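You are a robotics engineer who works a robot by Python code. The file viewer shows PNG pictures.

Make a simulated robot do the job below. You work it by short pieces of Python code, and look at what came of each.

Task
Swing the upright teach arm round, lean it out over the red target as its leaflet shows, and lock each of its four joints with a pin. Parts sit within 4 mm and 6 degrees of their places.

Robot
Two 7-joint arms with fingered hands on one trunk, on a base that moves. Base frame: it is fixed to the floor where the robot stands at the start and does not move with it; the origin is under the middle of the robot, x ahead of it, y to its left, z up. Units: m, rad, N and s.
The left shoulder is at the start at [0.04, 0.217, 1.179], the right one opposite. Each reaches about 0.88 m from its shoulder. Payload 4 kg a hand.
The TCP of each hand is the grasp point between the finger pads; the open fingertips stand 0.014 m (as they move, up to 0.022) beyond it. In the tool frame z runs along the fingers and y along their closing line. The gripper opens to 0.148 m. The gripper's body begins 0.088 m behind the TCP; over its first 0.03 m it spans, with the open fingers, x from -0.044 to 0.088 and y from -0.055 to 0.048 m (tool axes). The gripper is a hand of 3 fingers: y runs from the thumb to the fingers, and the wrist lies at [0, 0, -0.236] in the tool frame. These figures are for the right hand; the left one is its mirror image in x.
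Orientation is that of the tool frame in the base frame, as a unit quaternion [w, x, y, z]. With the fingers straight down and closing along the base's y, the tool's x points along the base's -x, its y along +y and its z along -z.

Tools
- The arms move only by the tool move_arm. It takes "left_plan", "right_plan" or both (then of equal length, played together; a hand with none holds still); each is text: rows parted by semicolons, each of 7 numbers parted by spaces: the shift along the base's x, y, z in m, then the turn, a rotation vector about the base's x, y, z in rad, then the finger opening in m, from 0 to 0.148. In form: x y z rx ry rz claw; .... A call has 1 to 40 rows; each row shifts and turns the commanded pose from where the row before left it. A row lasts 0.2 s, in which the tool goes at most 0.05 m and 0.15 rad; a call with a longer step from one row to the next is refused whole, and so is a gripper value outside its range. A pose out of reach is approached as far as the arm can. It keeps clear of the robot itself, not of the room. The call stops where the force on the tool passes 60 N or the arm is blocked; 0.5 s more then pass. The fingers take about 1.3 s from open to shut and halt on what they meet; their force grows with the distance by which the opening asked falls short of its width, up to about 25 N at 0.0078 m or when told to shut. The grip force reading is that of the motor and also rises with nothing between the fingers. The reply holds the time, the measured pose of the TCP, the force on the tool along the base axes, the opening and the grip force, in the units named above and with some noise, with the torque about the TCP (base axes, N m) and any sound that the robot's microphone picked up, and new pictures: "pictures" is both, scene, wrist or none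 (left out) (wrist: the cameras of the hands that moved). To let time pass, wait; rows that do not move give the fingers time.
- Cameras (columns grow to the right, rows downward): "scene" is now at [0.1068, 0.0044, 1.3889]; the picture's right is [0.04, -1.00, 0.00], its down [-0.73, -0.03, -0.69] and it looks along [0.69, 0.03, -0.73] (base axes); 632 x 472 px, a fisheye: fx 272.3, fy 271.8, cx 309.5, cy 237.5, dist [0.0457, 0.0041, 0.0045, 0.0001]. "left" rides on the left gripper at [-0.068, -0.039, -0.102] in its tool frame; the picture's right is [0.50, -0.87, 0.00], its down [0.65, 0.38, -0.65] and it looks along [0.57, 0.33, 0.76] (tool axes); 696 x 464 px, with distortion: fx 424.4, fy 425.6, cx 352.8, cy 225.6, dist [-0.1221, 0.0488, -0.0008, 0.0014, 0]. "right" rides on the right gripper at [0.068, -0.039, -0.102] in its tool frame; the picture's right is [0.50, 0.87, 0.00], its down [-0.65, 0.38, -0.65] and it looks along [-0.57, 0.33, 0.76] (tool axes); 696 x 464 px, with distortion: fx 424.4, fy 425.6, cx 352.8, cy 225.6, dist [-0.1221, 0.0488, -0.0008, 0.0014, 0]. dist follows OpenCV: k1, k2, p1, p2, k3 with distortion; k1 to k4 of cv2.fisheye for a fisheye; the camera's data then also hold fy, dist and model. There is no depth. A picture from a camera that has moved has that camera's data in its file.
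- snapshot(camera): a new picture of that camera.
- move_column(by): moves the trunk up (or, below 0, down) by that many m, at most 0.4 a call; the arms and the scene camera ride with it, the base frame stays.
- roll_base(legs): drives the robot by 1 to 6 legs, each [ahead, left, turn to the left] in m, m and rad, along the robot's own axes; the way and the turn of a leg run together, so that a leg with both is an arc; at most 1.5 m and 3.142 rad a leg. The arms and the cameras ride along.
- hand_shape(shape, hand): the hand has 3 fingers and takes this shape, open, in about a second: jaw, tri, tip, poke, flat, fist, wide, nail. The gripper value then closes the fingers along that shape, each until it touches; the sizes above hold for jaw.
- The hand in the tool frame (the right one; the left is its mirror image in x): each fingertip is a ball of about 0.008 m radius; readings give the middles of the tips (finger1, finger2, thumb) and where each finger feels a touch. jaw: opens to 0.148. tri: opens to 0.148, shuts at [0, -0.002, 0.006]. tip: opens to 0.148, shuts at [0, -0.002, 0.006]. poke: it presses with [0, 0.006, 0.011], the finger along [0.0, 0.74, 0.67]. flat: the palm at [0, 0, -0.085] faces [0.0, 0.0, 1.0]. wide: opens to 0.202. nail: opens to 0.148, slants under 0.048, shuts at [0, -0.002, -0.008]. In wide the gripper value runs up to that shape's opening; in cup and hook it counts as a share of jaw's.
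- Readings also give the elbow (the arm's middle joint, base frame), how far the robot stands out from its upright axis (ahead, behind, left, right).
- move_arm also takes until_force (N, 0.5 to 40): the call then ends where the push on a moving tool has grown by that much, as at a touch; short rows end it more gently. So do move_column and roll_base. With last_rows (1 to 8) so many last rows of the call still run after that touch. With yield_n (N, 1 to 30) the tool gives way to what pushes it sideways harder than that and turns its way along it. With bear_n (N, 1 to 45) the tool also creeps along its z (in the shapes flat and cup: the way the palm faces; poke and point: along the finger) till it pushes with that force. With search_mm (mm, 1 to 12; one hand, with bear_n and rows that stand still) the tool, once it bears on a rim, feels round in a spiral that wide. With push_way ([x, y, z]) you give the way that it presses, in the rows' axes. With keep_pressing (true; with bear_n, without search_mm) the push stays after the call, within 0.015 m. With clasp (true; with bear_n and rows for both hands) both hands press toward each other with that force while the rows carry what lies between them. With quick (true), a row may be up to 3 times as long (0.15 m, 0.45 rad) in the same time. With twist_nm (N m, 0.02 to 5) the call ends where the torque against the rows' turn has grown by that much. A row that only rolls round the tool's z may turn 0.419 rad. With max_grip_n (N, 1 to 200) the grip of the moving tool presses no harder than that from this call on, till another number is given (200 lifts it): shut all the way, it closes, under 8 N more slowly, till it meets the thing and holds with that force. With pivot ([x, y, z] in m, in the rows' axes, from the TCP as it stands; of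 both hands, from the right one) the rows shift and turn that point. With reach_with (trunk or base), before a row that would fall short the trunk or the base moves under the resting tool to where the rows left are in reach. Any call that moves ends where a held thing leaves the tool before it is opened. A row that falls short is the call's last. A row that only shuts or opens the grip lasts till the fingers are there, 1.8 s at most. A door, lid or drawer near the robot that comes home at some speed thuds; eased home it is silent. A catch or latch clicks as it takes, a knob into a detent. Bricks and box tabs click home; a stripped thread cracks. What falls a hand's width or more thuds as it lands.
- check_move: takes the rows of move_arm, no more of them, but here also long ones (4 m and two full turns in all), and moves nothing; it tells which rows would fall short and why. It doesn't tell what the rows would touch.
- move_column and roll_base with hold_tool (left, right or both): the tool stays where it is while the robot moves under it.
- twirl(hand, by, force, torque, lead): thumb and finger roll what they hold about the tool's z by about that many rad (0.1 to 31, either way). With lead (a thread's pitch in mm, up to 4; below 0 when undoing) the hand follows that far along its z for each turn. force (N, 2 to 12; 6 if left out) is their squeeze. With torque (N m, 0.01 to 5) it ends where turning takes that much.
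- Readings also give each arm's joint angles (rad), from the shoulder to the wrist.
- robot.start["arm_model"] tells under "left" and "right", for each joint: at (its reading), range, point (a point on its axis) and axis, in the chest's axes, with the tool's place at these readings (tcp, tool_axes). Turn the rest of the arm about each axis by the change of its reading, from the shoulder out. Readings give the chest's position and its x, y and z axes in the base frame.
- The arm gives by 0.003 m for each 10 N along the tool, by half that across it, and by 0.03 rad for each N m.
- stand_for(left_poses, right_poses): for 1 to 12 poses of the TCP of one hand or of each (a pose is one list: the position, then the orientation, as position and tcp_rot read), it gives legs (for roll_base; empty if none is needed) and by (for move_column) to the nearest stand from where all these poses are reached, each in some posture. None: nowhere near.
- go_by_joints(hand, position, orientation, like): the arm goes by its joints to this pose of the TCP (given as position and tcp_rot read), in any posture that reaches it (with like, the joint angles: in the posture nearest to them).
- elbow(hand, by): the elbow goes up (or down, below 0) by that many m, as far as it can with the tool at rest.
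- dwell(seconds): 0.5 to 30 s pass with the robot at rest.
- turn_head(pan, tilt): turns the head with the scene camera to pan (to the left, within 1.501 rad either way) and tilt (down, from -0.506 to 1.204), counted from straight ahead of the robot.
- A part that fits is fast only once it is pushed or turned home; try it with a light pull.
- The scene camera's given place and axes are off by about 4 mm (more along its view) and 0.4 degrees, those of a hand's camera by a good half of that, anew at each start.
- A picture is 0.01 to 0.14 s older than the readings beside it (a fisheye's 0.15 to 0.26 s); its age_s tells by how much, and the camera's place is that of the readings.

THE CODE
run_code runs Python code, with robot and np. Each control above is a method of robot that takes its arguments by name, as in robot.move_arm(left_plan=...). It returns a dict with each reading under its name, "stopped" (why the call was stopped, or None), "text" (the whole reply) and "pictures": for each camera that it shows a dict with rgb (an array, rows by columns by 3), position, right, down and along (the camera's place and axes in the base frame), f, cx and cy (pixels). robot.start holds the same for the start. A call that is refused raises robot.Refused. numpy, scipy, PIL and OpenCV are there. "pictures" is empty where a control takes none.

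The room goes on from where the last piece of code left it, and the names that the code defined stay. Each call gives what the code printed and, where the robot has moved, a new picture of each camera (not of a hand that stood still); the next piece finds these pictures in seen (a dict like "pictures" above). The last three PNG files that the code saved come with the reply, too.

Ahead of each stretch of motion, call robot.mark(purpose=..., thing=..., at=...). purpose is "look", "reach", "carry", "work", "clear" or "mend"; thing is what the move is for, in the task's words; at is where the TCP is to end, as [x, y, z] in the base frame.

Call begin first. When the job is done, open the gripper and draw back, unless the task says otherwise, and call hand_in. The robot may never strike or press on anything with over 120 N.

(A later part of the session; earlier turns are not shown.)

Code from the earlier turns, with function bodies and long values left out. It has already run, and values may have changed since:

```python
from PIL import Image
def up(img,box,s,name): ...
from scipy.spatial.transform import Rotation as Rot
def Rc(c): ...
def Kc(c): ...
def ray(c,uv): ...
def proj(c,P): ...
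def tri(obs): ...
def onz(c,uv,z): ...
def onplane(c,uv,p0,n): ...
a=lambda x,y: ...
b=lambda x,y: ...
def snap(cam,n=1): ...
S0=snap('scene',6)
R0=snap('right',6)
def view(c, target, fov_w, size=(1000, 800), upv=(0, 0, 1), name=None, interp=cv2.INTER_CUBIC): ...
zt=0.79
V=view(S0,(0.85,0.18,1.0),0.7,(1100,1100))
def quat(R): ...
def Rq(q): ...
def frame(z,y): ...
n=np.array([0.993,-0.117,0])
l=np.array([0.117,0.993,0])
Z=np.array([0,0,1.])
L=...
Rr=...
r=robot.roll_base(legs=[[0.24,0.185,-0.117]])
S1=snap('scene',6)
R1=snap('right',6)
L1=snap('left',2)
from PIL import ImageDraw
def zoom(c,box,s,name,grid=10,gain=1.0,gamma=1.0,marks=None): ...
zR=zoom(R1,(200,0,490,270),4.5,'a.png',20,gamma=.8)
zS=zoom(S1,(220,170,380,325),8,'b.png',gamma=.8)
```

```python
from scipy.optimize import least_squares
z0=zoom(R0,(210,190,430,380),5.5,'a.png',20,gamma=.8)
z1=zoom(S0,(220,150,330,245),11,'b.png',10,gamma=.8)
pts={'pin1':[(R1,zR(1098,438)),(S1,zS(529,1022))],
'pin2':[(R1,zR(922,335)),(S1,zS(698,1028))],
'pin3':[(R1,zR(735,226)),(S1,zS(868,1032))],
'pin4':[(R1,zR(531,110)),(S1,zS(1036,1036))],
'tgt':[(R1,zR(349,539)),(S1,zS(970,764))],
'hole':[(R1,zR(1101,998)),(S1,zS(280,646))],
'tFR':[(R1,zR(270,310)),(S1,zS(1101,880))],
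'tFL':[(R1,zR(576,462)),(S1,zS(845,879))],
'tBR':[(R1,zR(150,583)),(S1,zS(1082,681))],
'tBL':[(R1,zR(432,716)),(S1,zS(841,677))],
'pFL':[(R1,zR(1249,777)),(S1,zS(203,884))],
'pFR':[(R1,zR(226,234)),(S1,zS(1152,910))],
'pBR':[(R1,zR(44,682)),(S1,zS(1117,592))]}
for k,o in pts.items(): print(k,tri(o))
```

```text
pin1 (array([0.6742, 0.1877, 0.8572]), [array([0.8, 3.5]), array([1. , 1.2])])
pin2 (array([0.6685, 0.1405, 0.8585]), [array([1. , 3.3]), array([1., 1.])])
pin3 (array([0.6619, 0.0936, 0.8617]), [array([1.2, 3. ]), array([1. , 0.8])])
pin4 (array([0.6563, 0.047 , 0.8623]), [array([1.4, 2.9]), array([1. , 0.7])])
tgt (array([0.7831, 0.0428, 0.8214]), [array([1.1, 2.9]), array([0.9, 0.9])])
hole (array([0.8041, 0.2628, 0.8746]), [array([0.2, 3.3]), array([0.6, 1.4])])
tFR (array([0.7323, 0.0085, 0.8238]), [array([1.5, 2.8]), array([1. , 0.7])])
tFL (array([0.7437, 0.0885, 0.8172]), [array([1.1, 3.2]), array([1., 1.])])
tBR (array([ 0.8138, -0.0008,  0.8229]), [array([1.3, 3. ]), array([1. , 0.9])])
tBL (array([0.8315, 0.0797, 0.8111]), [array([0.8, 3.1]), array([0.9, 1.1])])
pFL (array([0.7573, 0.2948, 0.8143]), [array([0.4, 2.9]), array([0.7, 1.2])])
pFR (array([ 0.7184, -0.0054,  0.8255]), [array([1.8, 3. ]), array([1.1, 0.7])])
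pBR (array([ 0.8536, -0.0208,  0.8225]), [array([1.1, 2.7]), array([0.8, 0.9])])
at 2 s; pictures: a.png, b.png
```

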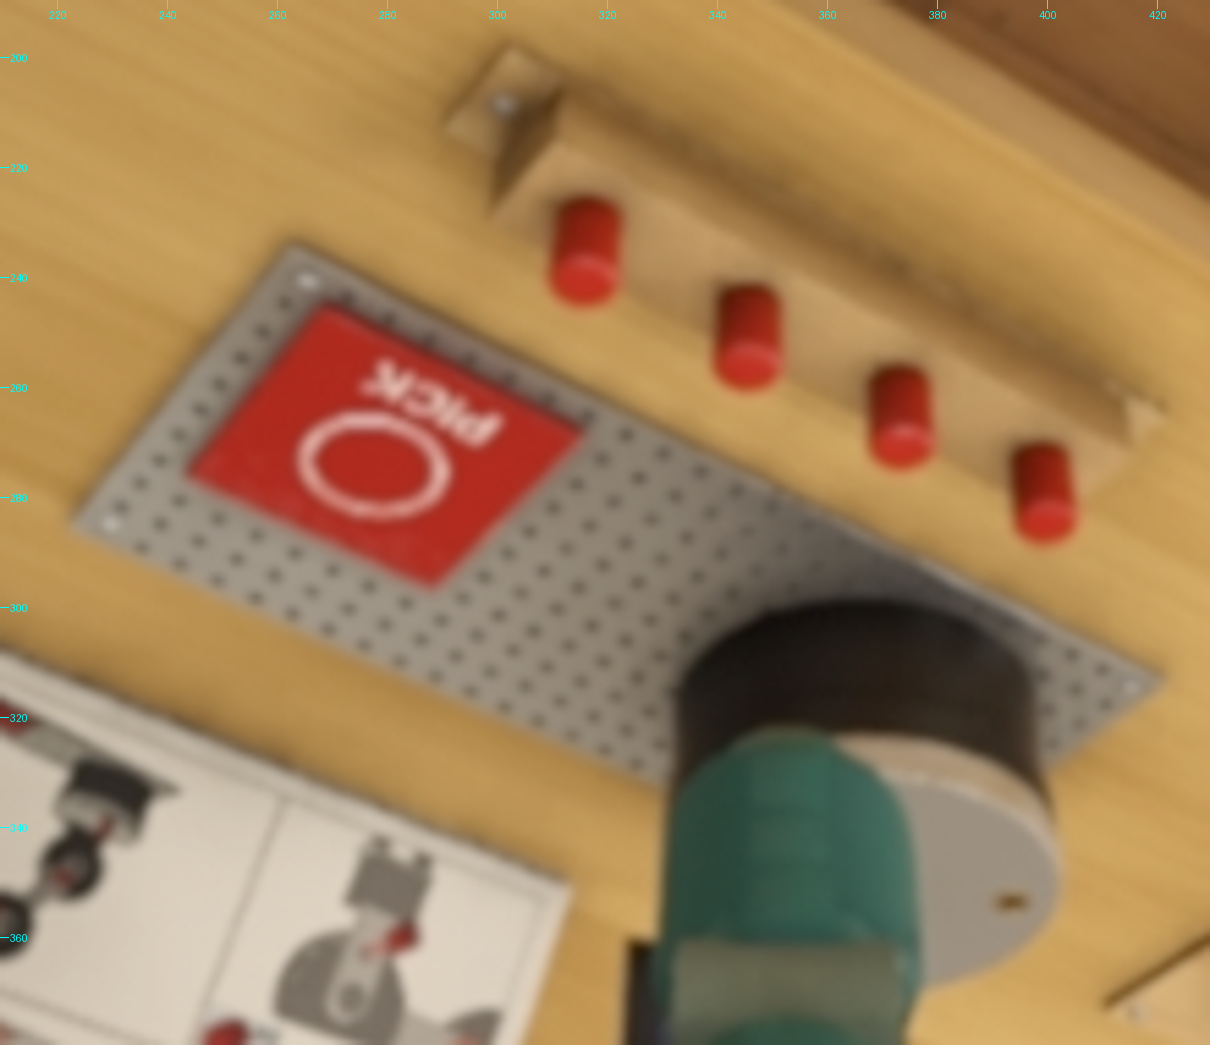

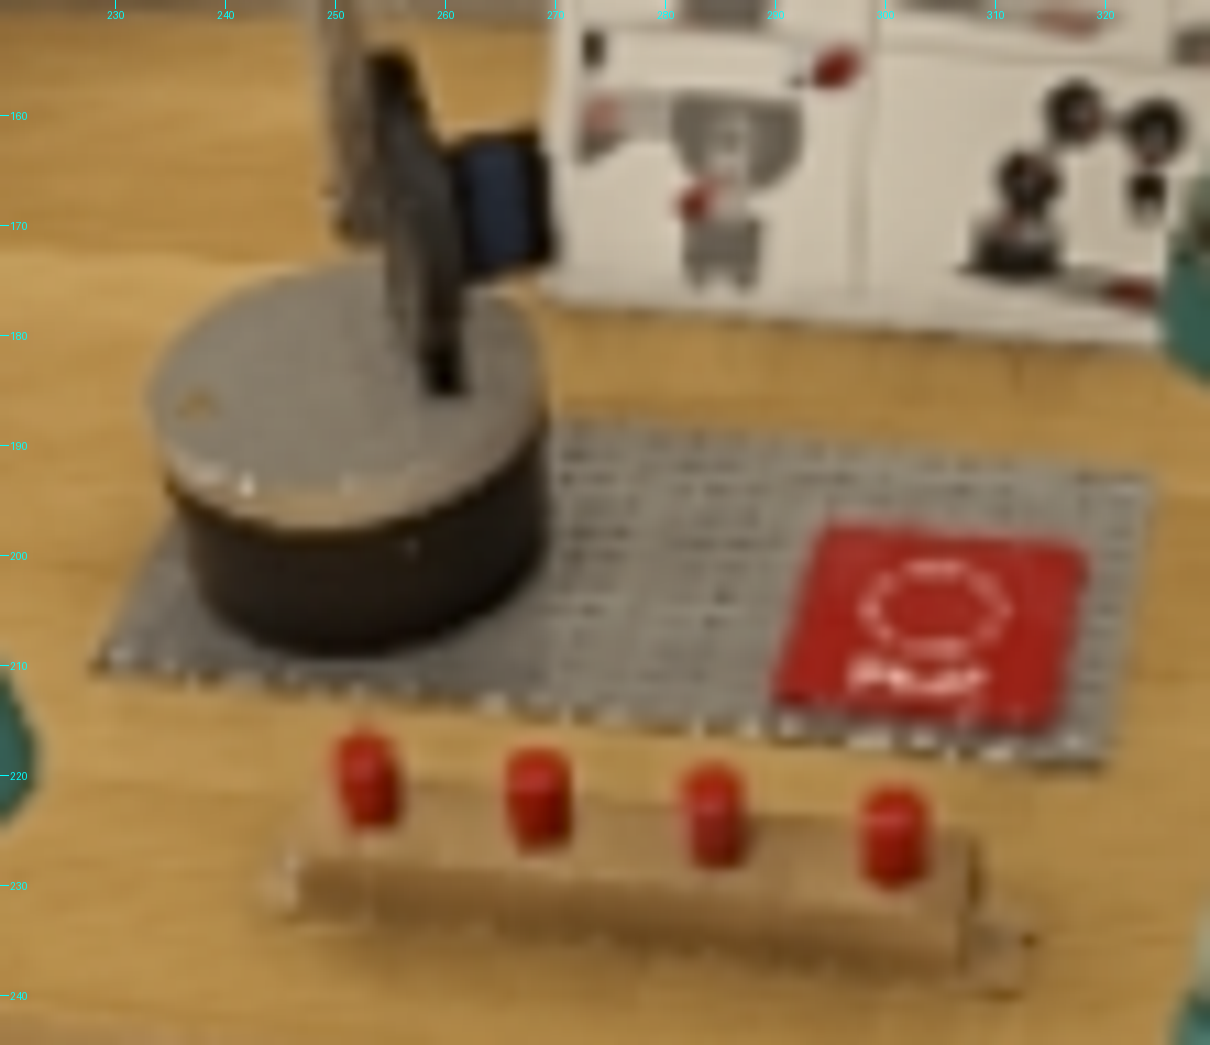

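```python
add={'pin1':((1046,522),(366,752)),'pin2':((903,447),(539,768)),'pin3':((748,366),(714,787)),'pin4':((584,281),(895,809)),
'tgt':((374,465),(934,609)),'hole':((1011,902),(198,404)),'tFR':((326,302),(1056,727)),'tFL':((588,432),(773,707)),'tBR':((185,473),(1089,544)),'tBL':((434,591),(822,522)),
'pFL':((1168,679),(90,667)),'pFR':((291,239),(1108,763)),'pBR':((69,524),(1157,477))}
for k,(u,v) in add.items(): pts[k]+= [(R0,z0(*u)),(S0,z1(*v))]
for c,nm in ((S0,'scene'),(S1,'scene'),(R0,'right'),(R1,'right'),(L1,'left')): c['cam']=nm
CAL={'scene':np.zeros(6),'right':np.zeros(6),'left':np.zeros(6)}
def cor(c,cal=None):
    if c.get('corrected'): return c
    k=(cal or CAL)[c['cam']]; R=Rc(c); o=dict(c)
    o['position']=c['position']+k[:3]@R
    R2=(R.T@Rot.from_rotvec(k[3:]).as_matrix()).T
    o['right'],o['down'],o['along']=R2; o['corrected']=True
    return o
PRI={'scene':np.array([.003,.003,.005,.005,.005,.005]),'right':np.array([.002,.002,.003,.003,.003,.003]),'left':np.array([.002,.002,.003,.003,.003,.003])}
names=list(pts)
def res(x):
    cal={'scene':x[:6],'right':x[6:12]};P=x[12:].reshape(-1,3);o=[x[:6]/PRI['scene'],x[6:12]/PRI['right']]
    for i,k in enumerate(names):
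        for c,uv in pts[k]: o.append((proj(cor(c,cal),P[i])-uv)/0.5)
    zz=[P[names.index(k),2] for k in ('pFL','pFR','pBR')];o.append((np.array(zz)-np.mean(zz))/.0003)
    zz=[P[names.index(k),2] for k in ('tFL','tFR','tBR','tBL','tgt')];o.append((np.array(zz)-np.mean(zz))/.0003)
    zz=[P[names.index(k),2] for k in ('pin1','pin2','pin3','pin4')];o.append((np.array(zz)-np.mean(zz))/.0003)
    return np.concatenate(o)
x0=np.r_[np.zeros(12),np.concatenate([tri(pts[k])[0] for k in names])]
s=least_squares(res,x0);print(s.x[:12],np.std(s.fun))
CAL['scene']=s.x[:6];CAL['right']=s.x[6:12]
PT=dict(zip(names,s.x[12:].reshape(-1,3)))
for k in PT: print(k,PT[k])
print(np.sqrt(np.diag(np.linalg.inv(s.jac.T@s.jac)))[:18])
```

```text
[ 0.0001  0.0019  0.0019 -0.0046  0.0049 -0.0002 -0.0001  0.0012 -0.0001 -0.001   0.0012 -0.0036] 0.45966501236730783
pin1 [0.6732 0.1866 0.8554]
pin2 [0.6682 0.1396 0.8554]
pin3 [0.663  0.0927 0.8554]
pin4 [0.6579 0.0454 0.8554]
tgt [0.7871 0.0413 0.8125]
hole [0.8002 0.2601 0.8761]
tFR [0.7367 0.0057 0.8124]
tFL [0.7445 0.0872 0.8124]
tBR [ 0.8193 -0.0035  0.8124]
tBL [0.8288 0.0784 0.8125]
pFL [0.758  0.2959 0.8082]
pFR [ 0.725  -0.0096  0.8081]
pBR [ 0.863  -0.0244  0.8081]
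[0.0022 0.0022 0.0028 0.0029 0.0027 0.0025 0.0018 0.0017 0.0025 0.0022 0.0021 0.0019 0.0022 0.0021 0.0027 0.0021 0.0021 0.0027]
at 2 s; pictures: none, as the robot has not moved
```

```python
cR1,cS1,cR0,cS0=cor(R1),cor(S1),cor(R0),cor(S0)
def circfit(P):
    P=np.array(P);A=np.c_[2*P[:,0],2*P[:,1],np.ones(len(P))];b=(P[:,:2]**2).sum(1);x=np.linalg.lstsq(A,b,rcond=None)[0]
    return x[:2],np.sqrt(x[2]+x[:2]@x[:2])
zt=PT['hole'][2]
print(circfit([onz(cR1,zR(*u),zt) for u in [(950,809),(1050,826),(1130,886),(1157,970),(1130,1060),(1060,1120),(960,1152),(850,826),(760,880),(709,965)]]))
print(circfit([onz(cS1,zS(*u),zt) for u in [(230,610),(260,525),(340,475),(250,685),(330,738),(420,745),(520,718),(590,655),(603,600),(570,525)]]))
for u in [(813,921),(857,921)]: print('foot',onz(cR1,zR(*u),zt))
for u in [(503,622),(538,616)]: print('foot',onz(cS1,zS(*u),zt))
zS2=zoom(S1,(222,55,312,215),8,'a.png',gamma=.7)
z02=zoom(S0,(210,38,280,175),9,'b.png',gamma=.7)
```

```text
(array([0.8174, 0.2191]), np.float64(0.05939332525795183))
(array([0.8187, 0.2188]), np.float64(0.060414349477897374))
foot [0.8075 0.1796 0.8761]
foot [0.803  0.1898 0.8761]
foot [0.8056 0.1903 0.8761]
foot [0.8073 0.1793 0.8761]
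at 2 s; pictures: a.png, b.png
```

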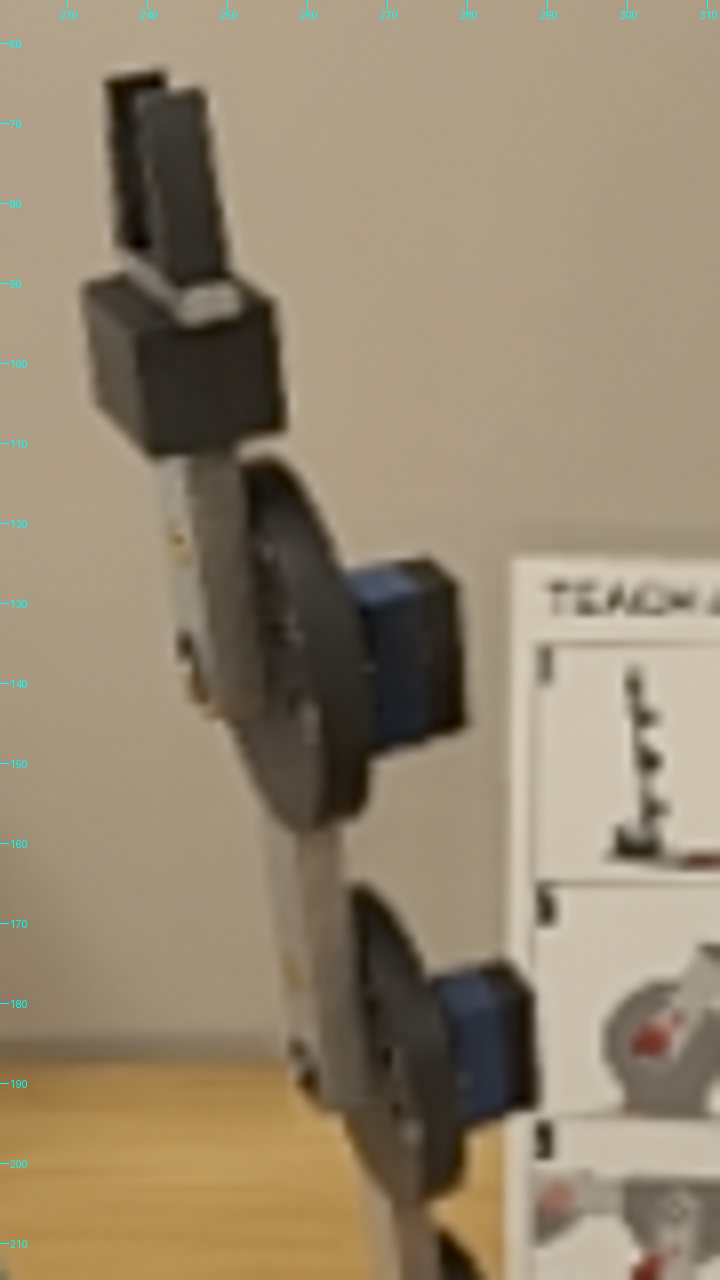

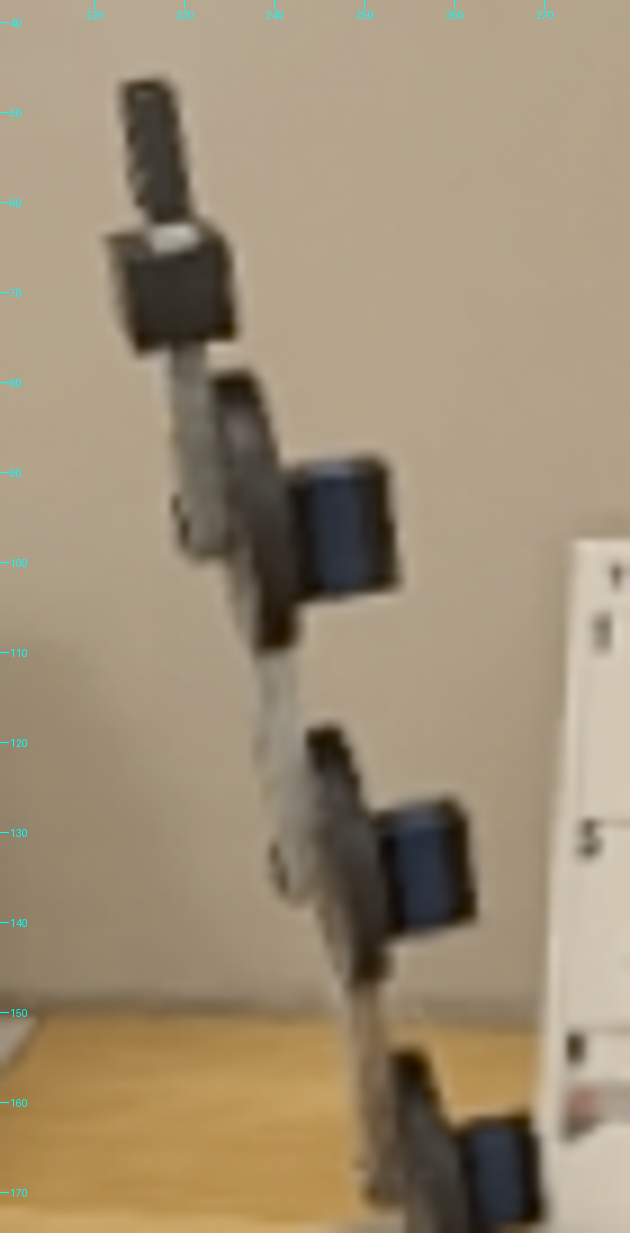

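```python
M=dict(C=np.array([0.818,0.219]),zt=0.876,psi=np.radians(-67),zs=0.932,L1=0.12,L2=0.11,Rd=0.044,n0=0.026,dn=0.013,q=np.zeros(3),w=0.015)
def axes(M):
    n=np.array([np.cos(M['psi']),np.sin(M['psi']),0]);r=np.array([n[1],-n[0],0]);return n,r
def joints(M):
    n,r=axes(M);J=[np.r_[M['C'],M['zs']]];A=np.cumsum(M['q']);U=[np.cos(t)*Z+np.sin(t)*r for t in A];W=[np.cos(t)*r-np.sin(t)*Z for t in A]
    J.append(J[0]+M['L1']*U[0]);J.append(J[1]+M['L2']*U[1]);return J,U,W
def circ(c,u,v,R,N=48):
    t=np.linspace(0,2*np.pi,N+1)[:,None];return c+R*(np.cos(t)*u+np.sin(t)*v)
def box(c,u,v,w):
    o=[]
    for s in (-1,1):
        o.append(np.array([c+s*w+a*u+b*v for a,b in((-1,-1),(1,-1),(1,1),(-1,1),(-1,-1))]))
    for a,b in((-1,-1),(1,-1),(1,1),(-1,1)): o.append(np.array([c-w+a*u+b*v,c+w+a*u+b*v]))
    return o
def wires(M):
    n,r=axes(M);J,U,W=joints(M);o=[circ(np.r_[M['C'],M['zt']],n,r,0.06),circ(np.r_[M['C'],M['zt']]-0.045*n,n,r,0.004)]
    Up=[Z]+U;Wp=[r]+W
    for i in range(3):
        nn=M['n0']-i*M['dn']
        for s in(-1,1): o.append(circ(J[i]+n*(nn+s*.006),r,Z,M['Rd']))
        L=[M['L1']-M['Rd'],M['L2']-M['Rd'],0.05][i]
        o+=box(J[i]+n*(nn-M['dn'])+U[i]*(L-.015)/2,U[i]*(L+.015)/2,W[i]*M['w'],n*.006)
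    o+=box(J[2]+n*(M['n0']-3*M['dn'])+U[2]*0.065,U[2]*.015,W[2]*.022,n*.015)
    return o
def overlay(c,W,box_,s,name,gamma=.7):
    f=zoom(c,box_,s,name,grid=0,gamma=gamma);im=Image.open(name);d=ImageDraw.Draw(im)
    for w in W:
        uv=proj(cor(c),w);XY=(uv-np.array(box_[:2])+.5)*s-.5
        d.line([tuple(x) for x in XY],fill=(0,255,0),width=1)
    im.save(name);return f
overlay(S1,wires(M),(222,55,312,275),6,'a.png');overlay(R1,wires(M),(320,170,490,464),4.5,'b.png');overlay(S0,wires(M),(210,38,280,210),7,'c.png')
```

```text
at 2 s; pictures: a.png, b.png, c.png
```

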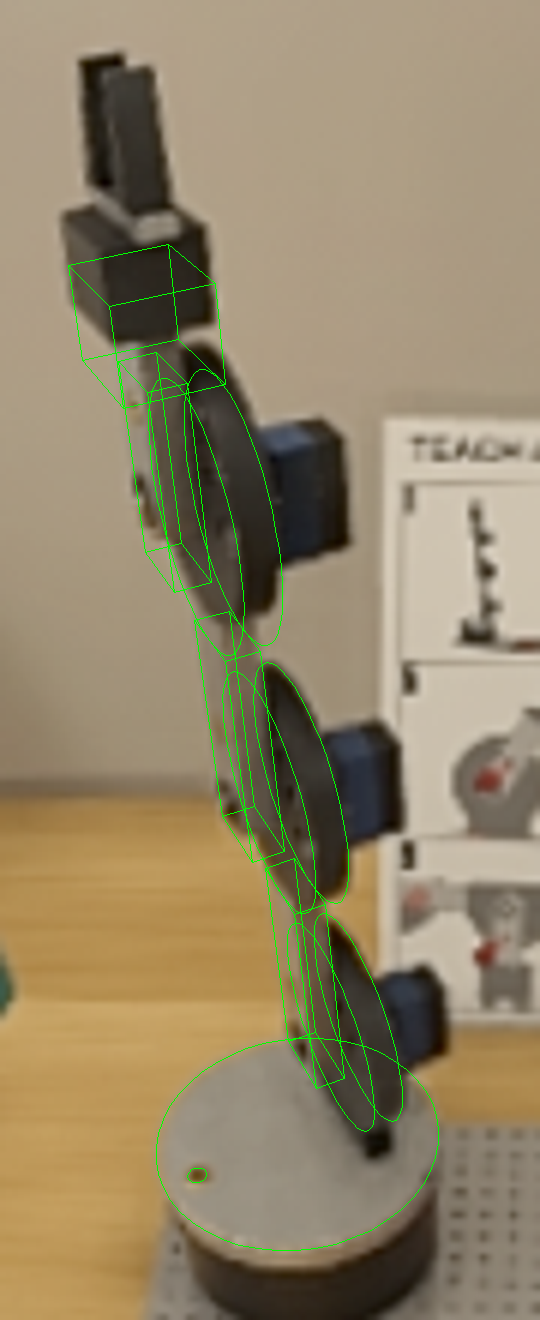

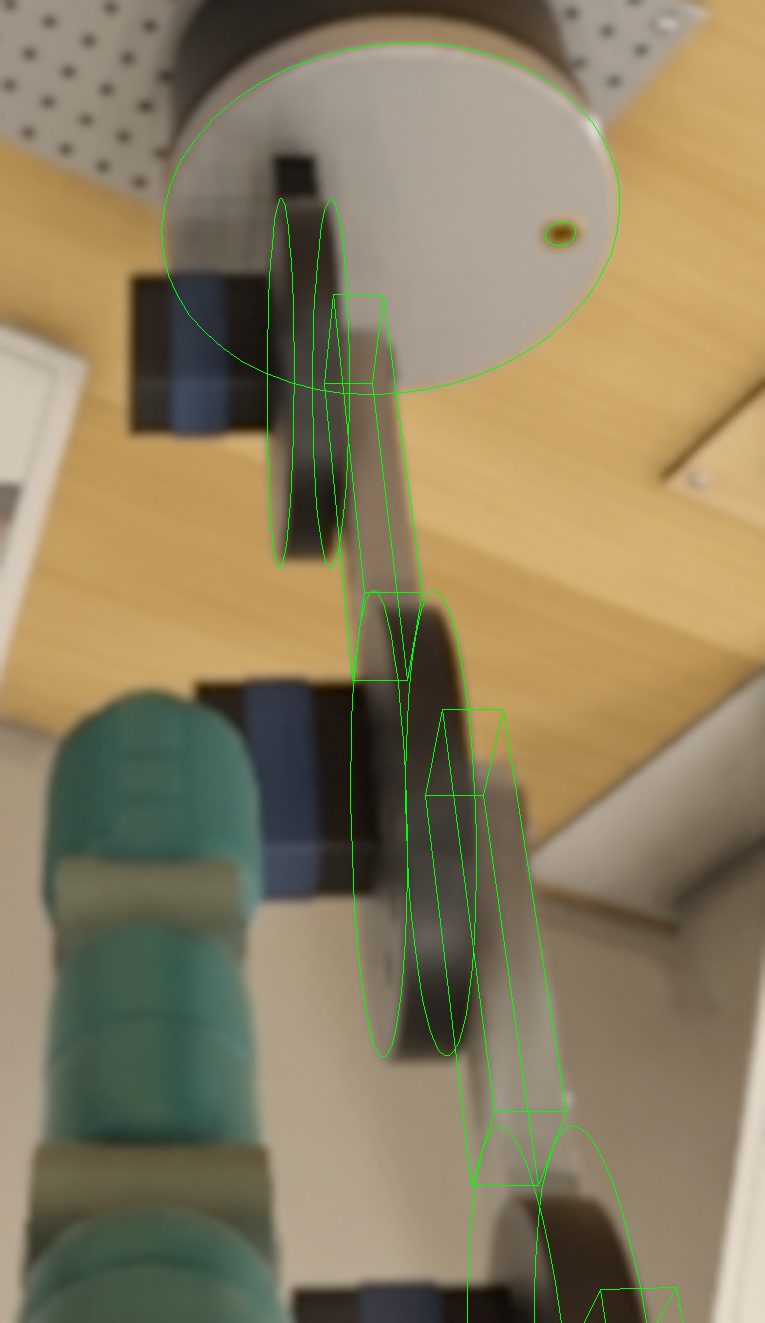

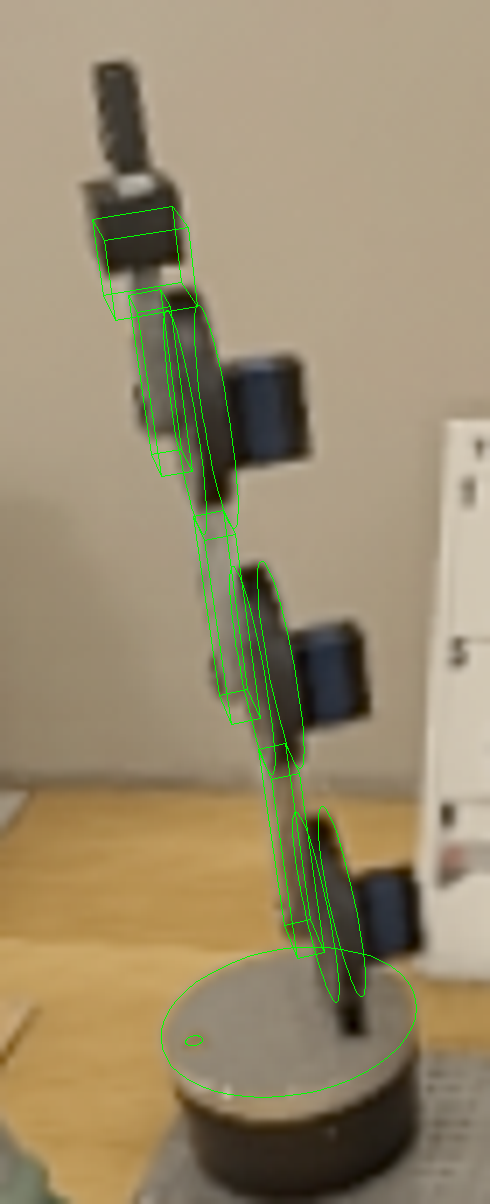

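```python
from scipy.spatial.transform import Slerp
from scipy.interpolate import PchipInterpolator, CubicSpline
M.update(zs=0.931,L1=0.121,L2=0.12,Rd=0.042,w=0.012)
H=np.radians(-6.1); n=np.array([np.cos(H),np.sin(H),0]); l=np.array([-n[1],n[0],0]); rr=-l
ST={'r':r}
def pose(h,r=None):
    r=r or ST['r']; return np.array(r[h+'_position'],float),Rq(r[h+'_tcp_rot'])
def opn(h): return ST['r'][h+'_opening']
def rows_from(poses,opens):
    o=[]
    for (p0,R0_),(p1,R1_),g in zip(poses[:-1],poses[1:],opens):
        o.append(list(p1-p0)+list(Rot.from_matrix(R1_@R0_.T).as_rotvec())+[g])
    return o
def txt(rows): return '; '.join(' '.join('%.5f'%v for v in x[:6])+' %.4f'%min(max(x[6],0),0.148) for x in rows)
def path(start,wps,g0,N=None,vmax=0.035,wmax=0.11):
    # smooth path through waypoints (p,R,opening)
    P=np.array([start[0]]+[w[0] for w in wps]);Rs=[start[1]]+[w[1] for w in wps];G=[g0]+[w[2] for w in wps]
    d=[max(np.linalg.norm(P[i+1]-P[i])/vmax,np.linalg.norm(Rot.from_matrix(Rs[i+1]@Rs[i].T).as_rotvec())/wmax,0.3) for i in range(len(wps))]
    T=np.r_[0,np.cumsum(d)]
    N=N or max(2,int(np.ceil(T[-1]*1.2)))
    u=np.arange(N+1)/N; s=(0.55*u+0.45*(3*u*u-2*u**3))*T[-1]; s[-1]=T[-1]
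    f=PchipInterpolator(T,P) if len(wps)>1 else (lambda t:P[0]+(P[1]-P[0])*t/T[-1])
    sl=Slerp(T,Rot.from_matrix(Rs))
    poses=[(f(t),sl(min(t,T[-1])).as_matrix()) for t in s]
    return rows_from(poses,np.interp(s[1:],T,G))
def arc(start,c,axis,ang,g,N):
    u=np.arange(N+1)/N; s=(0.5*u+0.5*(3*u*u-2*u**3))*ang
    poses=[]
    for t in s:
        Q=Rot.from_rotvec(np.array(axis)*t).as_matrix(); poses.append((c+Q@(start[0]-c),Q@start[1]))
    return rows_from(poses,[g]*N),poses[-1]
def show(r,hs=('left','right')):
    print('t',r['time_s'],'stopped',r['stopped'])
    for h in hs:
        print(h,'p',r[h+'_position'],'q',r[h+'_tcp_rot'],'F',r[h+'_wrist_force'],'T',r[h+'_wrist_torque'],'open',r[h+'_opening'],'grip',r[h+'_gripper_force'])
        print('   tips',r[h+'_fingertips'],'j',r[h+'_joint angles'],'elb',r[h+'_elbow'])
    known=('left_position','left_tcp_rot','left_wrist','left_opening','left_gripper','left_shape','left_fingertips','left_joint','left_elbow','right_position','right_tcp_rot','right_wrist','right_opening','right_gripper','right_shape','right_fingertips','right_joint','right_elbow','time_s','trunk travel','robot x','stands out','chest axes','head pan')
    for ln in r['text'].split('\n'):
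        if not ln.startswith(known): print('  >',ln)
def mv(L=None,R=None,**k):
    if L is not None: k['left_plan']=txt(L)
    if R is not None: k['right_plan']=txt(R)
    r=robot.move_arm(**k); ST['r']=r
    show(r,[h for h,x in(('left',L),('right',R)) if x is not None]); return r
n1,r1=axes(M);J,U,W=joints(M)
al=np.radians(15)
zdir=-(np.cos(al)*r1+np.sin(al)*Z)
Rg=frame(zdir,-n1)
E=J[1]+n1*0.013
tipc=E+0.030*(np.cos(np.radians(10))*r1+np.sin(np.radians(10))*Z)
Pg=tipc-0.006*zdir+0.0047*Rg[:,1]
print(Pg,Rg)
Ppre=Pg-0.06*zdir
ra=path(pose('right'),[(Ppre,Rg,0.04),(Pg,Rg,0.04)],0.148)
C3=np.r_[M['C'],M['zt']]
rb,pe=arc((Pg,Rg),C3,Z,H-M['psi'],0.0,10)
rc,pe2=arc(pe,J[0],n,np.radians(30),0.0,6)
print(len(ra),pe,pe2)
print(robot.check_move(right_plan=txt(ra+rb+rc))['text'])
```

```text
[0.7887 0.1976 1.0588] [[-0.2382 -0.3907  0.8891]
 [-0.1011  0.9205  0.3774]
 [-0.9659  0.     -0.2588]]
18 (array([0.8225, 0.183 , 1.0588]), array([[-0.0275, -0.9943,  0.1026],
       [-0.2574,  0.1063,  0.9605],
       [-0.9659,  0.    , -0.2588]])) (array([0.8162, 0.1242, 1.024 ]), array([[ 0.0275, -0.9943,  0.1026],
       [ 0.2574,  0.1063,  0.9605],
       [-0.9659,  0.    ,  0.2588]]))
right hand would fall short: row 12, 13, 14, 15 (row 12: joint 4, 5, 7 at its end (1 is at the shoulder); short by 0.013 m and 0.087 rad; another posture of the arm reaches the last pose; with reach_with the robot looks for a place from which the rows are in reach)
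right fingertips at the last pose, as now bent (base frame): [[0.779, 0.154, 0.958], [0.775, 0.117, 1.095], [0.9, 0.122, 1.026]]
at 2 s; pictures: scene
```

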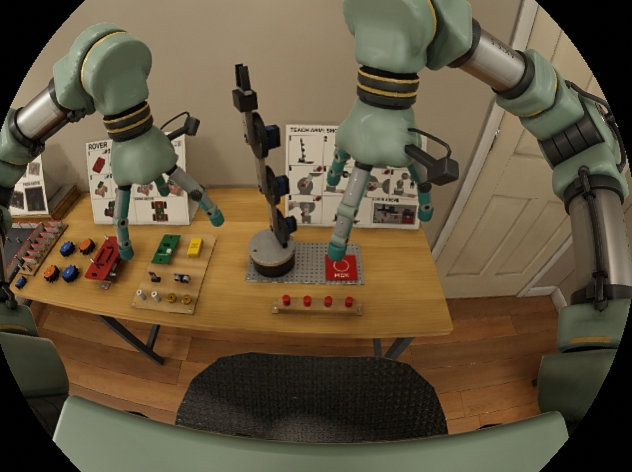

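```python
AM=robot.start['arm_model']
def fk(h,q,r=None,all_=False):
    r=r or ST['r'];m=AM[h];R=np.eye(3);t=np.zeros(3);pts_=[];axs=[]
    for i in range(7):
        p=np.array(m['point'][i]);a=np.array(m['axis'][i]);a=a/np.linalg.norm(a)
        pts_.append(R@p+t);axs.append(R@a)
        Q=Rot.from_rotvec(a*(q[i]-m['at'][i])).as_matrix()
        t=R@(p-Q@p)+t;R=R@Q
    Cx=np.array(r['chest axes']).T;cp=np.array(r['chest position'])
    P=Cx@(R@np.array(m['tcp'])+t)+cp;Rt=Cx@R@np.array(m['tool_axes']).T
    if all_: return P,Rt,np.array(pts_)@Cx.T+cp,np.array(axs)@Cx.T
    return P,Rt
for h in('left','right'): print(fk(h,ST['r'][h+'_joint angles']),pose(h))
def iktrack(h,q,start,rows,verbose=True):
    q=np.array(q,float);P,R=start;lim=np.array(AM[h]['range']);out=[]
    for row in rows:
        for sub in range(3):
            P=P+np.array(row[:3])/3;R=Rot.from_rotvec(np.array(row[3:6])/3).as_matrix()@R
            for it in range(6):
                p,Rt,pp,ax=fk(h,q,all_=True)
                e=np.r_[P-p,Rot.from_matrix(R@Rt.T).as_rotvec()]
                Jm=np.r_[np.cross(ax,p-pp).T,ax.T]
                q=q+Jm.T@np.linalg.solve(Jm@Jm.T+1e-4*np.eye(6),e)
        out.append(q.copy())
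        if verbose: print(np.round(q,2),np.round(pp[3],2),'LIM' if ((q<lim[:,0])|(q>lim[:,1])).any() else '')
    return out
o=iktrack('right',ST['r']['right_joint angles'],pose('right'),ra+rb+rc)
```

```text
(array([0.6558, 0.3577, 1.127 ]), array([[-0.993 ,  0.1178,  0.0055],
       [ 0.1178,  0.993 , -0.001 ],
       [-0.0056, -0.0003, -1.    ]])) (array([0.662 , 0.3579, 1.1242]), array([[-0.993 ,  0.1178,  0.    ],
       [ 0.1178,  0.993 ,  0.    ],
       [ 0.    ,  0.    , -1.    ]]))
(array([0.6124, 0.0641, 1.1578]), array([[-0.9932,  0.1162,  0.0047],
       [ 0.1162,  0.9932,  0.001 ],
       [-0.0045,  0.0016, -1.    ]])) (array([0.6188, 0.0642, 1.1549]), array([[-0.993 ,  0.1178,  0.0001],
       [ 0.1178,  0.993 ,  0.002 ],
       [ 0.0001,  0.002 , -1.    ]]))
[ 1.91  0.39 -1.27  1.95 -2.    2.3   2.37] [ 0.58 -0.2   1.3 ] 
[ 1.9   0.39 -1.25  2.   -2.03  2.27  2.41] [ 0.58 -0.2   1.3 ] 
[ 1.89  0.39 -1.24  2.06 -2.07  2.24  2.44] [ 0.58 -0.2   1.3 ] 
[ 1.89  0.39 -1.23  2.12 -2.12  2.2   2.48] [ 0.58 -0.2   1.3 ] 
[ 1.88  0.39 -1.23  2.19 -2.19  2.17  2.52] [ 0.58 -0.2   1.29] 
[ 1.87  0.39 -1.25  2.26 -2.27  2.13  2.57] [ 0.58 -0.2   1.29] 
[ 1.86  0.38 -1.27  2.32 -2.36  2.1   2.61] [ 0.58 -0.2   1.29] 
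[ 1.85  0.37 -1.31  2.38 -2.48  2.07  2.65] [ 0.59 -0.2   1.28] 
[ 1.83  0.36 -1.37  2.43 -2.61  2.04  2.68] [ 0.59 -0.19  1.28] 
[ 1.82  0.35 -1.45  2.47 -2.77  2.01  2.72] [ 0.59 -0.19  1.27] 
[ 1.8   0.34 -1.54  2.49 -2.94  1.98  2.74] [ 0.6  -0.18  1.26] LIM
[ 1.78  0.33 -1.63  2.5  -3.12  1.96  2.76] [ 0.6  -0.18  1.25] LIM
[ 1.74  0.31 -1.71  2.48 -3.29  1.94  2.77] [ 0.6  -0.18  1.24] LIM
[ 1.71  0.3  -1.79  2.45 -3.45  1.91  2.77] [ 0.61 -0.17  1.22] LIM
[ 1.66  0.3  -1.84  2.41 -3.59  1.86  2.78] [ 0.61 -0.17  1.2 ] LIM
[ 1.63  0.29 -1.84  2.34 -3.58  1.79  2.79] [ 0.61 -0.17  1.19] LIM
[ 1.61  0.28 -1.82  2.26 -3.55  1.7   2.8 ] [ 0.61 -0.17  1.19] LIM
[ 1.59  0.27 -1.81  2.19 -3.52  1.63  2.81] [ 0.61 -0.16  1.18] LIM
[ 1.57  0.33 -1.8   2.18 -3.48  1.48  2.82] [ 0.61 -0.18  1.17] LIM
[ 1.56  0.39 -1.78  2.17 -3.41  1.28  2.84] [ 0.6  -0.2   1.17] LIM
[ 1.56  0.46 -1.77  2.13 -3.33  1.02  2.86] [ 0.59 -0.23  1.17] LIM
[ 1.56  0.51 -1.77  2.07 -3.23  0.74  2.89] [ 0.58 -0.24  1.17] LIM
[ 1.58  0.55 -1.79  1.97 -3.12  0.44  2.91] [ 0.57 -0.25  1.18] LIM
[ 1.62  0.55 -1.84  1.86 -3.02  0.14  2.95] [ 0.57 -0.25  1.19] LIM
[ 1.65  0.53 -1.88  1.73 -2.95 -0.14  3.01] [ 0.57 -0.25  1.2 ] LIM
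[ 1.66  0.5  -1.91  1.6  -2.91 -0.38  3.08] [ 0.58 -0.24  1.2 ] LIM
[ 1.66  0.46 -1.92  1.48 -2.88 -0.59  3.14] [ 0.59 -0.23  1.2 ] LIM
[ 1.65  0.42 -1.92  1.38 -2.85 -0.74  3.19] [ 0.59 -0.21  1.2 ] LIM
[ 1.59  0.45 -1.87  1.38 -2.83 -0.76  3.14] [ 0.59 -0.22  1.18] LIM
[ 1.5   0.48 -1.8   1.36 -2.79 -0.82  3.08] [ 0.58 -0.23  1.15] LIM
[ 1.4   0.5  -1.71  1.32 -2.73 -0.9   3.01] [ 0.57 -0.24  1.12] LIM
[ 1.3   0.51 -1.64  1.27 -2.67 -1.    2.97] [ 0.57 -0.24  1.09] 
[ 1.22  0.49 -1.58  1.21 -2.61 -1.11  2.94] [ 0.56 -0.23  1.06] 
[ 1.17  0.48 -1.54  1.16 -2.57 -1.19  2.94] [ 0.56 -0.23  1.05]
at 2 s; pictures: none, as the robot has not moved
```

```python
def chk(L=None,R=None):
    k={}
    if L is not None:k['left_plan']=txt(L)
    if R is not None:k['right_plan']=txt(R)
    return robot.check_move(**k)['text'].split('\n')[0]
def rotz(a): return Rot.from_rotvec(Z*a).as_matrix()
def rot(ax,a): return Rot.from_rotvec(np.array(ax)*a).as_matrix()
p0,R0_=pose('right')
for alD in (15,25):
  for flip in (0,1,-1):
    al=np.radians(alD);zdir=-(np.cos(al)*r1+np.sin(al)*Z)
    Rg=frame(zdir,-n1 if flip==0 else n1);Pg=tipc-0.006*zdir+0.0047*Rg[:,1];Ppre=Pg-0.05*zdir
    if flip==0: mids=[(np.array([0.70,0.14,1.10]),frame(-(np.cos(1.0)*r1+np.sin(1.0)*Z),-n1),0.1)]
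    else: mids=[(np.array([0.69,0.12,1.11]),frame(-(np.cos(1.0)*r1+np.sin(1.0)*Z),-n1)@rotz(flip*np.pi/2),0.1)]
    ra=path((p0,R0_),mids+[(Ppre,Rg,0.04),(Pg,Rg,0.04)],0.148,vmax=0.05,wmax=0.2)
    rb,pe=arc((Pg,Rg),C3,Z,H-M['psi'],0.0,8);rc,pe2=arc(pe,J[0],n,np.radians(30),0.0,4)
    print(alD,flip,len(ra),chk(R=ra+rb+rc))
# left: pick pin 2 straight down then horizontal at shoulder / elbow / wrist pin
pl=pose('left');Rd=frame(-Z,l);Rh=frame(n,l)
for nm,pin,T in(('sh','pin2',C3+n*-0.04+rr*.015+Z*(0.957-0.876)),('el','pin3',C3+n*-0.05+rr*.09+Z*(1.035-0.876)),('wr','pin4',C3+n*-0.065+rr*.18+Z*(1.005-0.876))):
    a1=path(pl,[(PT[pin]+Z*0.05,Rd,.04),(PT[pin]-Z*.005,Rd,.04)],.148,vmax=0.07,wmax=0.2)
    a2=path((PT[pin]-Z*.005,Rd),[(PT[pin]+Z*0.05,Rd,0),(T,Rh,0),(T+n*.04,Rh,0)],0,vmax=0.05,wmax=0.15)
    print(nm,len(a1),len(a2),chk(L=a1+a2))
```

```text
15 0 11 right hand would fall short: row 8, 9, 10, 11, 12, 13, 14, 15, 16, 17 (row 8: joint 5, 7 at its end (1 is at the shoulder); short by 0.01 m and 0.14 rad; another posture of the arm reaches the last pose; with reach_with the robot looks for a place from which the rows are in reach)
15 1 19 right hand would fall short: row 7, 8, 9, 10, 11, 12, 13, 14, 15, 16, 17, 18, 19, 20, 21, 22, 23, 24, 25 (row 7: joint 5, 7 at its end (1 is at the shoulder); short by 0.006 m and 0.087 rad; another posture of the arm reaches the last pose; with reach_with the robot looks for a place from which the rows are in reach)
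15 -1 25 right hand would fall short: row 19, 20, 21, 22, 23, 24, 25, 26, 27, 28, 29, 30, 31, 32, 33, 34, 35, 36, 37 (row 19: joint 5 at its end (1 is at the shoulder); short by 0.003 m and 0.052 rad; another posture of the arm reaches the last pose; with reach_with the robot looks for a place from which the rows are in reach)
25 0 10 right hand would fall short: row 8, 9, 10, 11, 12, 13 (row 8: joint 5, 7 at its end (1 is at the shoulder); short by 0.011 m and 0.105 rad; another posture of the arm reaches the last pose; with reach_with the robot looks for a place from which the rows are in reach)
25 1 19 right hand would fall short: row 7, 8, 9, 10, 11, 12, 13, 14, 15, 16, 17, 18, 19, 20, 21, 22, 23, 24, 25, 26 (row 7: joint 5, 7 at its end (1 is at the shoulder); short by 0.005 m and 0.07 rad; another posture of the arm reaches the last pose; with reach_with the robot looks for a place from which the rows are in reach)
25 -1 24 right hand would fall short: row 20, 21, 22, 23, 24, 25, 26, 27, 28, 29, 30 (row 20: joint 5 at its end (1 is at the shoulder); short by 0.006 m and 0.087 rad; another posture of the arm reaches the last pose; with reach_with the robot looks for a place from which the rows are in reach)
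sh 7 15 left hand would fall short: row 6, 12, 13, 14, 15, 16, 17, 18, 19, 20, 21, 22 (row 6: the arm would meet the other arm; short by 0.027 m and 0.0 rad; another posture of the arm reaches the last pose; with reach_with the robot looks for a place from which the rows are in reach)
el 7 15 left hand would fall short: row 4, 5, 6, 7, 8, 9, 10, 11, 12, 13, 14, 15, 16, 17, 18, 19, 20, 21, 22 (row 4: the arm would meet the other arm; short by 0.033 m and 0.0 rad; another posture of the arm reaches the last pose; with reach_with the robot looks for a place from which the rows are in reach)
wr 8 15 left hand would fall short: row 4, 5, 6, 7, 8, 9, 10, 11, 12, 13, 14, 15, 16, 17, 18, 19, 20, 21, 22, 23 (row 4: the arm would meet the other arm; short by 0.039 m and 0.0 rad; another posture of the arm reaches the last pose; with reach_with the robot looks for a place from which the rows are in reach)
at 2 s; pictures: scene
```

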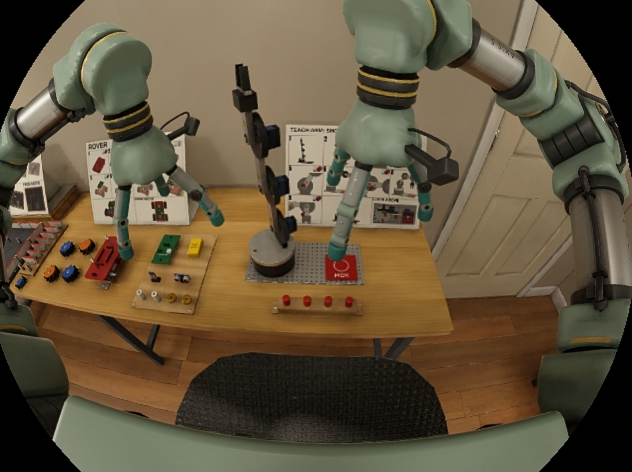

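```python
def rodr(a,t):
    K=np.array([[0,-a[2],a[1]],[a[2],0,-a[0]],[-a[1],a[0],0]]);return np.eye(3)+np.sin(t)*K+(1-np.cos(t))*K@K
AMn={h:dict(p=np.array(AM[h]['point']),a=np.array(AM[h]['axis'])/np.linalg.norm(AM[h]['axis'],axis=1)[:,None],at=np.array(AM[h]['at']),tcp=np.array(AM[h]['tcp']),T=np.array(AM[h]['tool_axes']).T,lim=np.array(AM[h]['range'])) for h in AM}
def fk(h,q,r=None,all_=False,dc=np.zeros(3)):
    r=r or ST['r'];m=AMn[h];R=np.eye(3);t=np.zeros(3);pts_=np.zeros((7,3));axs=np.zeros((7,3))
    for i in range(7):
        p=m['p'][i];a=m['a'][i];pts_[i]=R@p+t;axs[i]=R@a
        Q=rodr(a,q[i]-m['at'][i]);t=R@(p-Q@p)+t;R=R@Q
    Cx=np.array(r['chest axes']).T;cp=np.array(r['chest position'])+dc
    P=Cx@(R@m['tcp']+t)+cp;Rt=Cx@R@m['T']
    if all_: return P,Rt,pts_@Cx.T+cp,axs@Cx.T
    return P,Rt
def ik(h,P,R,q,dc=np.zeros(3),its=60):
    q=np.array(q,float)
    for it in range(its):
        p,Rt,pp,ax=fk(h,q,all_=True,dc=dc)
        e=np.r_[P-p,Rot.from_matrix(R@Rt.T).as_rotvec()]
        if np.abs(e).max()<2e-4: return q,pp
        Jm=np.r_[np.cross(ax,p-pp).T,ax.T]
        d=Jm.T@np.linalg.solve(Jm@Jm.T+1e-4*np.eye(6),e);q=q+d*min(1,0.6/np.abs(d).max())
    return None,None
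def sols(h,P,R,dc=np.zeros(3),N=80,pr=True):
    rng=np.random.default_rng(0);lim=AMn[h]['lim'];o=[]
    for i in range(N):
        q0=rng.uniform(lim[:,0],lim[:,1]);q0[0]=rng.uniform(-.5,2);q0[1]=rng.uniform(0,1.2);q0[2]=rng.uniform(-1.8,.5);q0[3]=1.7
        q,pp=ik(h,P,R,q0,dc)
        if q is None: continue
        q[4:]=(q[4:]+np.pi)%(2*np.pi)-np.pi
        if (q[:4]<lim[:4,0]).any() or (q[:4]>lim[:4,1]).any() or abs(q[2])>2.2: continue
        o.append((np.sign(q[5]),pp[3][2],q,pp[3],min((q-lim[:,0]).min(),(lim[:,1]-q).min())))
    o.sort(key=lambda x:(x[0],x[1]));last=None
    if pr:
        for s in o:
            if last is None or s[0]!=last[0] or s[1]-last[1]>0.06: print('  ',np.round(s[2],2),np.round(s[3],2),round(s[4],2));last=s
    return o
al=np.radians(15);zdir=-(np.cos(al)*r1+np.sin(al)*Z);Rg=frame(zdir,-n1);Pg=tipc-0.006*zdir+0.0047*Rg[:,1]
rb,pe=arc((Pg,Rg),C3,Z,H-M['psi'],0.0,8);rc,pe2=arc(pe,J[0],n,np.radians(30),0.0,4)
for nm,ps in(('R grip',(Pg,Rg)),('R swung',pe),('R leaned',pe2)): print(nm);sols('right',*ps)
for nm,ps in(('L pin2',(PT['pin2'],Rd)),('L sh',(C3+n*-0.04+rr*.015+Z*(0.957-0.876),Rh)),('L wr',(C3+n*-0.065+rr*.18+Z*(1.005-0.876),Rh))): print(nm);sols('left',*ps)
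```

```text
R grip
   [ 0.49 -0.22 -0.57  2.19  0.46 -1.7  -0.94] [0.46 0.02 0.88] 0.18
   [ 0.88  0.16 -1.03  2.19  0.55 -1.71 -0.23] [ 0.55 -0.12  0.96] 0.33
   [ 1.1   0.26 -1.27  2.19  0.57 -1.7   0.06] [ 0.58 -0.15  1.02] 0.33
   [ 1.31  0.3  -1.51  2.19  0.59 -1.67  0.32] [ 0.6  -0.17  1.09] 0.33
   [ 1.7   0.24 -1.93  2.19  0.59 -1.61  0.78] [ 0.62 -0.15  1.22] 0.33
   [ 0.44 -0.31 -0.5   2.19  2.56  1.69  1.05] [0.45 0.05 0.88] 0.09
   [ 0.83  0.13 -0.98  2.19  2.63  1.71  1.8 ] [ 0.54 -0.11  0.95] 0.23
   [ 1.06  0.24 -1.23  2.19  2.68  1.7   2.12] [ 0.58 -0.15  1.01] 0.19
   [ 1.26  0.29 -1.45  2.19  2.71  1.68  2.39] [ 0.6  -0.17  1.07] 0.15
   [ 1.45  0.29 -1.66  2.19  2.74  1.65  2.63] [ 0.61 -0.17  1.14] 0.12
   [ 1.85  0.17 -2.1   2.19  2.8   1.58 -3.1 ] [ 0.61 -0.13  1.27] -0.1
R swung
   [ 0.87 -0.1  -0.08  1.38  1.96 -2.03 -1.78] [ 0.56 -0.05  0.97] 0.3
   [ 1.07  0.32 -0.83  1.38  2.25 -1.23 -2.13] [ 0.57 -0.18  1.03] 0.61
   [ 1.3   0.44 -1.28  1.38  2.59 -0.91 -2.44] [ 0.58 -0.22  1.1 ] 0.27
   [ 1.53  0.45 -1.69  1.38  3.08 -0.75 -2.84] [ 0.59 -0.22  1.16] -0.22
   [ 1.75  0.38 -2.11  1.38 -2.56 -0.77  2.99] [ 0.59 -0.2   1.23] 0.01
   [ 0.87 -0.13 -0.04  1.38 -2.59  2.07 -0.02] [ 0.56 -0.04  0.97] 0.27
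   [ 1.09  0.33 -0.87  1.38 -1.53  1.2   0.33] [ 0.57 -0.18  1.03] 0.73
   [ 1.3   0.44 -1.29  1.38 -1.02  0.91  0.22] [ 0.58 -0.22  1.1 ] 0.84
   [ 1.54  0.45 -1.71  1.38 -0.42  0.75 -0.11] [ 0.59 -0.22  1.16] 0.85
   [ 1.76  0.37 -2.14  1.38  0.23  0.78 -0.58] [ 0.6  -0.2   1.23] 0.43
R leaned
   [ 0.69  0.07 -0.16  1.17  2.46 -1.67 -2.4 ] [ 0.52 -0.1   0.92] 0.4
   [ 0.91  0.4  -0.97  1.16  3.11 -1.21 -2.96] [ 0.53 -0.2   0.98] -0.25
   [ 1.14  0.48 -1.48  1.16 -2.63 -1.18  2.97] [ 0.55 -0.23  1.04] 0.03
   [ 1.39  0.44 -2.02  1.17 -2.05 -1.34  2.72] [ 0.58 -0.22  1.11] 0.28
   [ 0.68 -0.   -0.04  1.16 -1.86  1.78 -0.29] [ 0.52 -0.08  0.92] 0.4
   [ 0.91  0.4  -0.97  1.16 -0.7   1.21 -0.49] [ 0.53 -0.2   0.98] 0.8
   [ 1.18  0.48 -1.57  1.16 -0.05  1.19 -0.87] [ 0.56 -0.23  1.05] 0.88
L pin2
   [ 0.9   0.18 -1.    1.87  2.54 -3.13 -1.81] [0.61 0.38 0.97] -0.27
   [ 1.11  0.27 -1.27  1.87  2.05 -2.34 -2.36] [0.65 0.41 1.03] 0.53
   [ 1.4   0.3  -1.65  1.87  1.94 -1.81 -2.55] [0.67 0.42 1.12] 0.45
   [ 0.9   0.18 -1.    1.87  2.62  3.08 -1.73] [0.61 0.38 0.97] -0.21
   [ 1.12  0.27 -1.28  1.87 -2.81  2.32 -0.93] [0.65 0.41 1.03] 0.06
   [ 1.32  0.3  -1.55  1.87 -2.44  1.94 -0.63] [0.67 0.42 1.09] 0.42
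   [ 1.56  0.28 -1.85  1.87 -2.12  1.55 -0.41] [0.68 0.41 1.17] 0.64
L sh
   [-0.01 -0.01 -0.44  2.22 -0.45 -0.89  2.33] [0.34 0.36 0.81] 0.3
   [ 0.44  0.45 -1.09  2.22 -0.35 -1.61 -3.05] [0.49 0.5  0.88] -0.04
   [ 0.74  0.53 -1.47  2.22 -0.14 -1.95 -2.65] [0.56 0.51 0.94] 0.3
   [ 1.07  0.5  -1.87  2.22  0.21 -2.32 -2.15] [0.62 0.5  1.01] 0.3
   [ 0.02  0.04 -0.5   2.22  2.16  0.95 -1.22] [0.35 0.38 0.81] 0.3
   [ 0.45  0.46 -1.1   2.22  1.83  1.61 -0.86] [0.49 0.5  0.88] 0.3
   [ 0.75  0.53 -1.47  2.22  1.73  1.95 -0.77] [0.56 0.51 0.94] 0.3
   [ 1.04  0.51 -1.83  2.22  1.65  2.28 -0.72] [0.61 0.5  1.01] 0.3
L wr
   [ 0.14 -0.26 -0.86  2.02 -0.76 -1.25  2.6 ] [0.37 0.26 0.84] 0.14
   [ 0.7   0.01 -1.38  2.02 -0.13 -2.14 -2.86] [0.55 0.33 0.9 ] 0.14
   [ 0.97  0.03 -1.64  2.02  0.4  -2.59 -2.28] [0.61 0.33 0.97] 0.28
   [ 0.18 -0.23 -0.89  2.02  1.68  1.3  -1.23] [0.38 0.26 0.84] 0.17
   [ 0.72  0.02 -1.4   2.02  1.53  2.18 -1.2 ] [0.56 0.33 0.91] 0.42
   [ 1.02  0.03 -1.69  2.02  1.41  2.68 -1.27] [0.62 0.32 0.99] 0.19
at 2 s; pictures: none, as the robot has not moved
```

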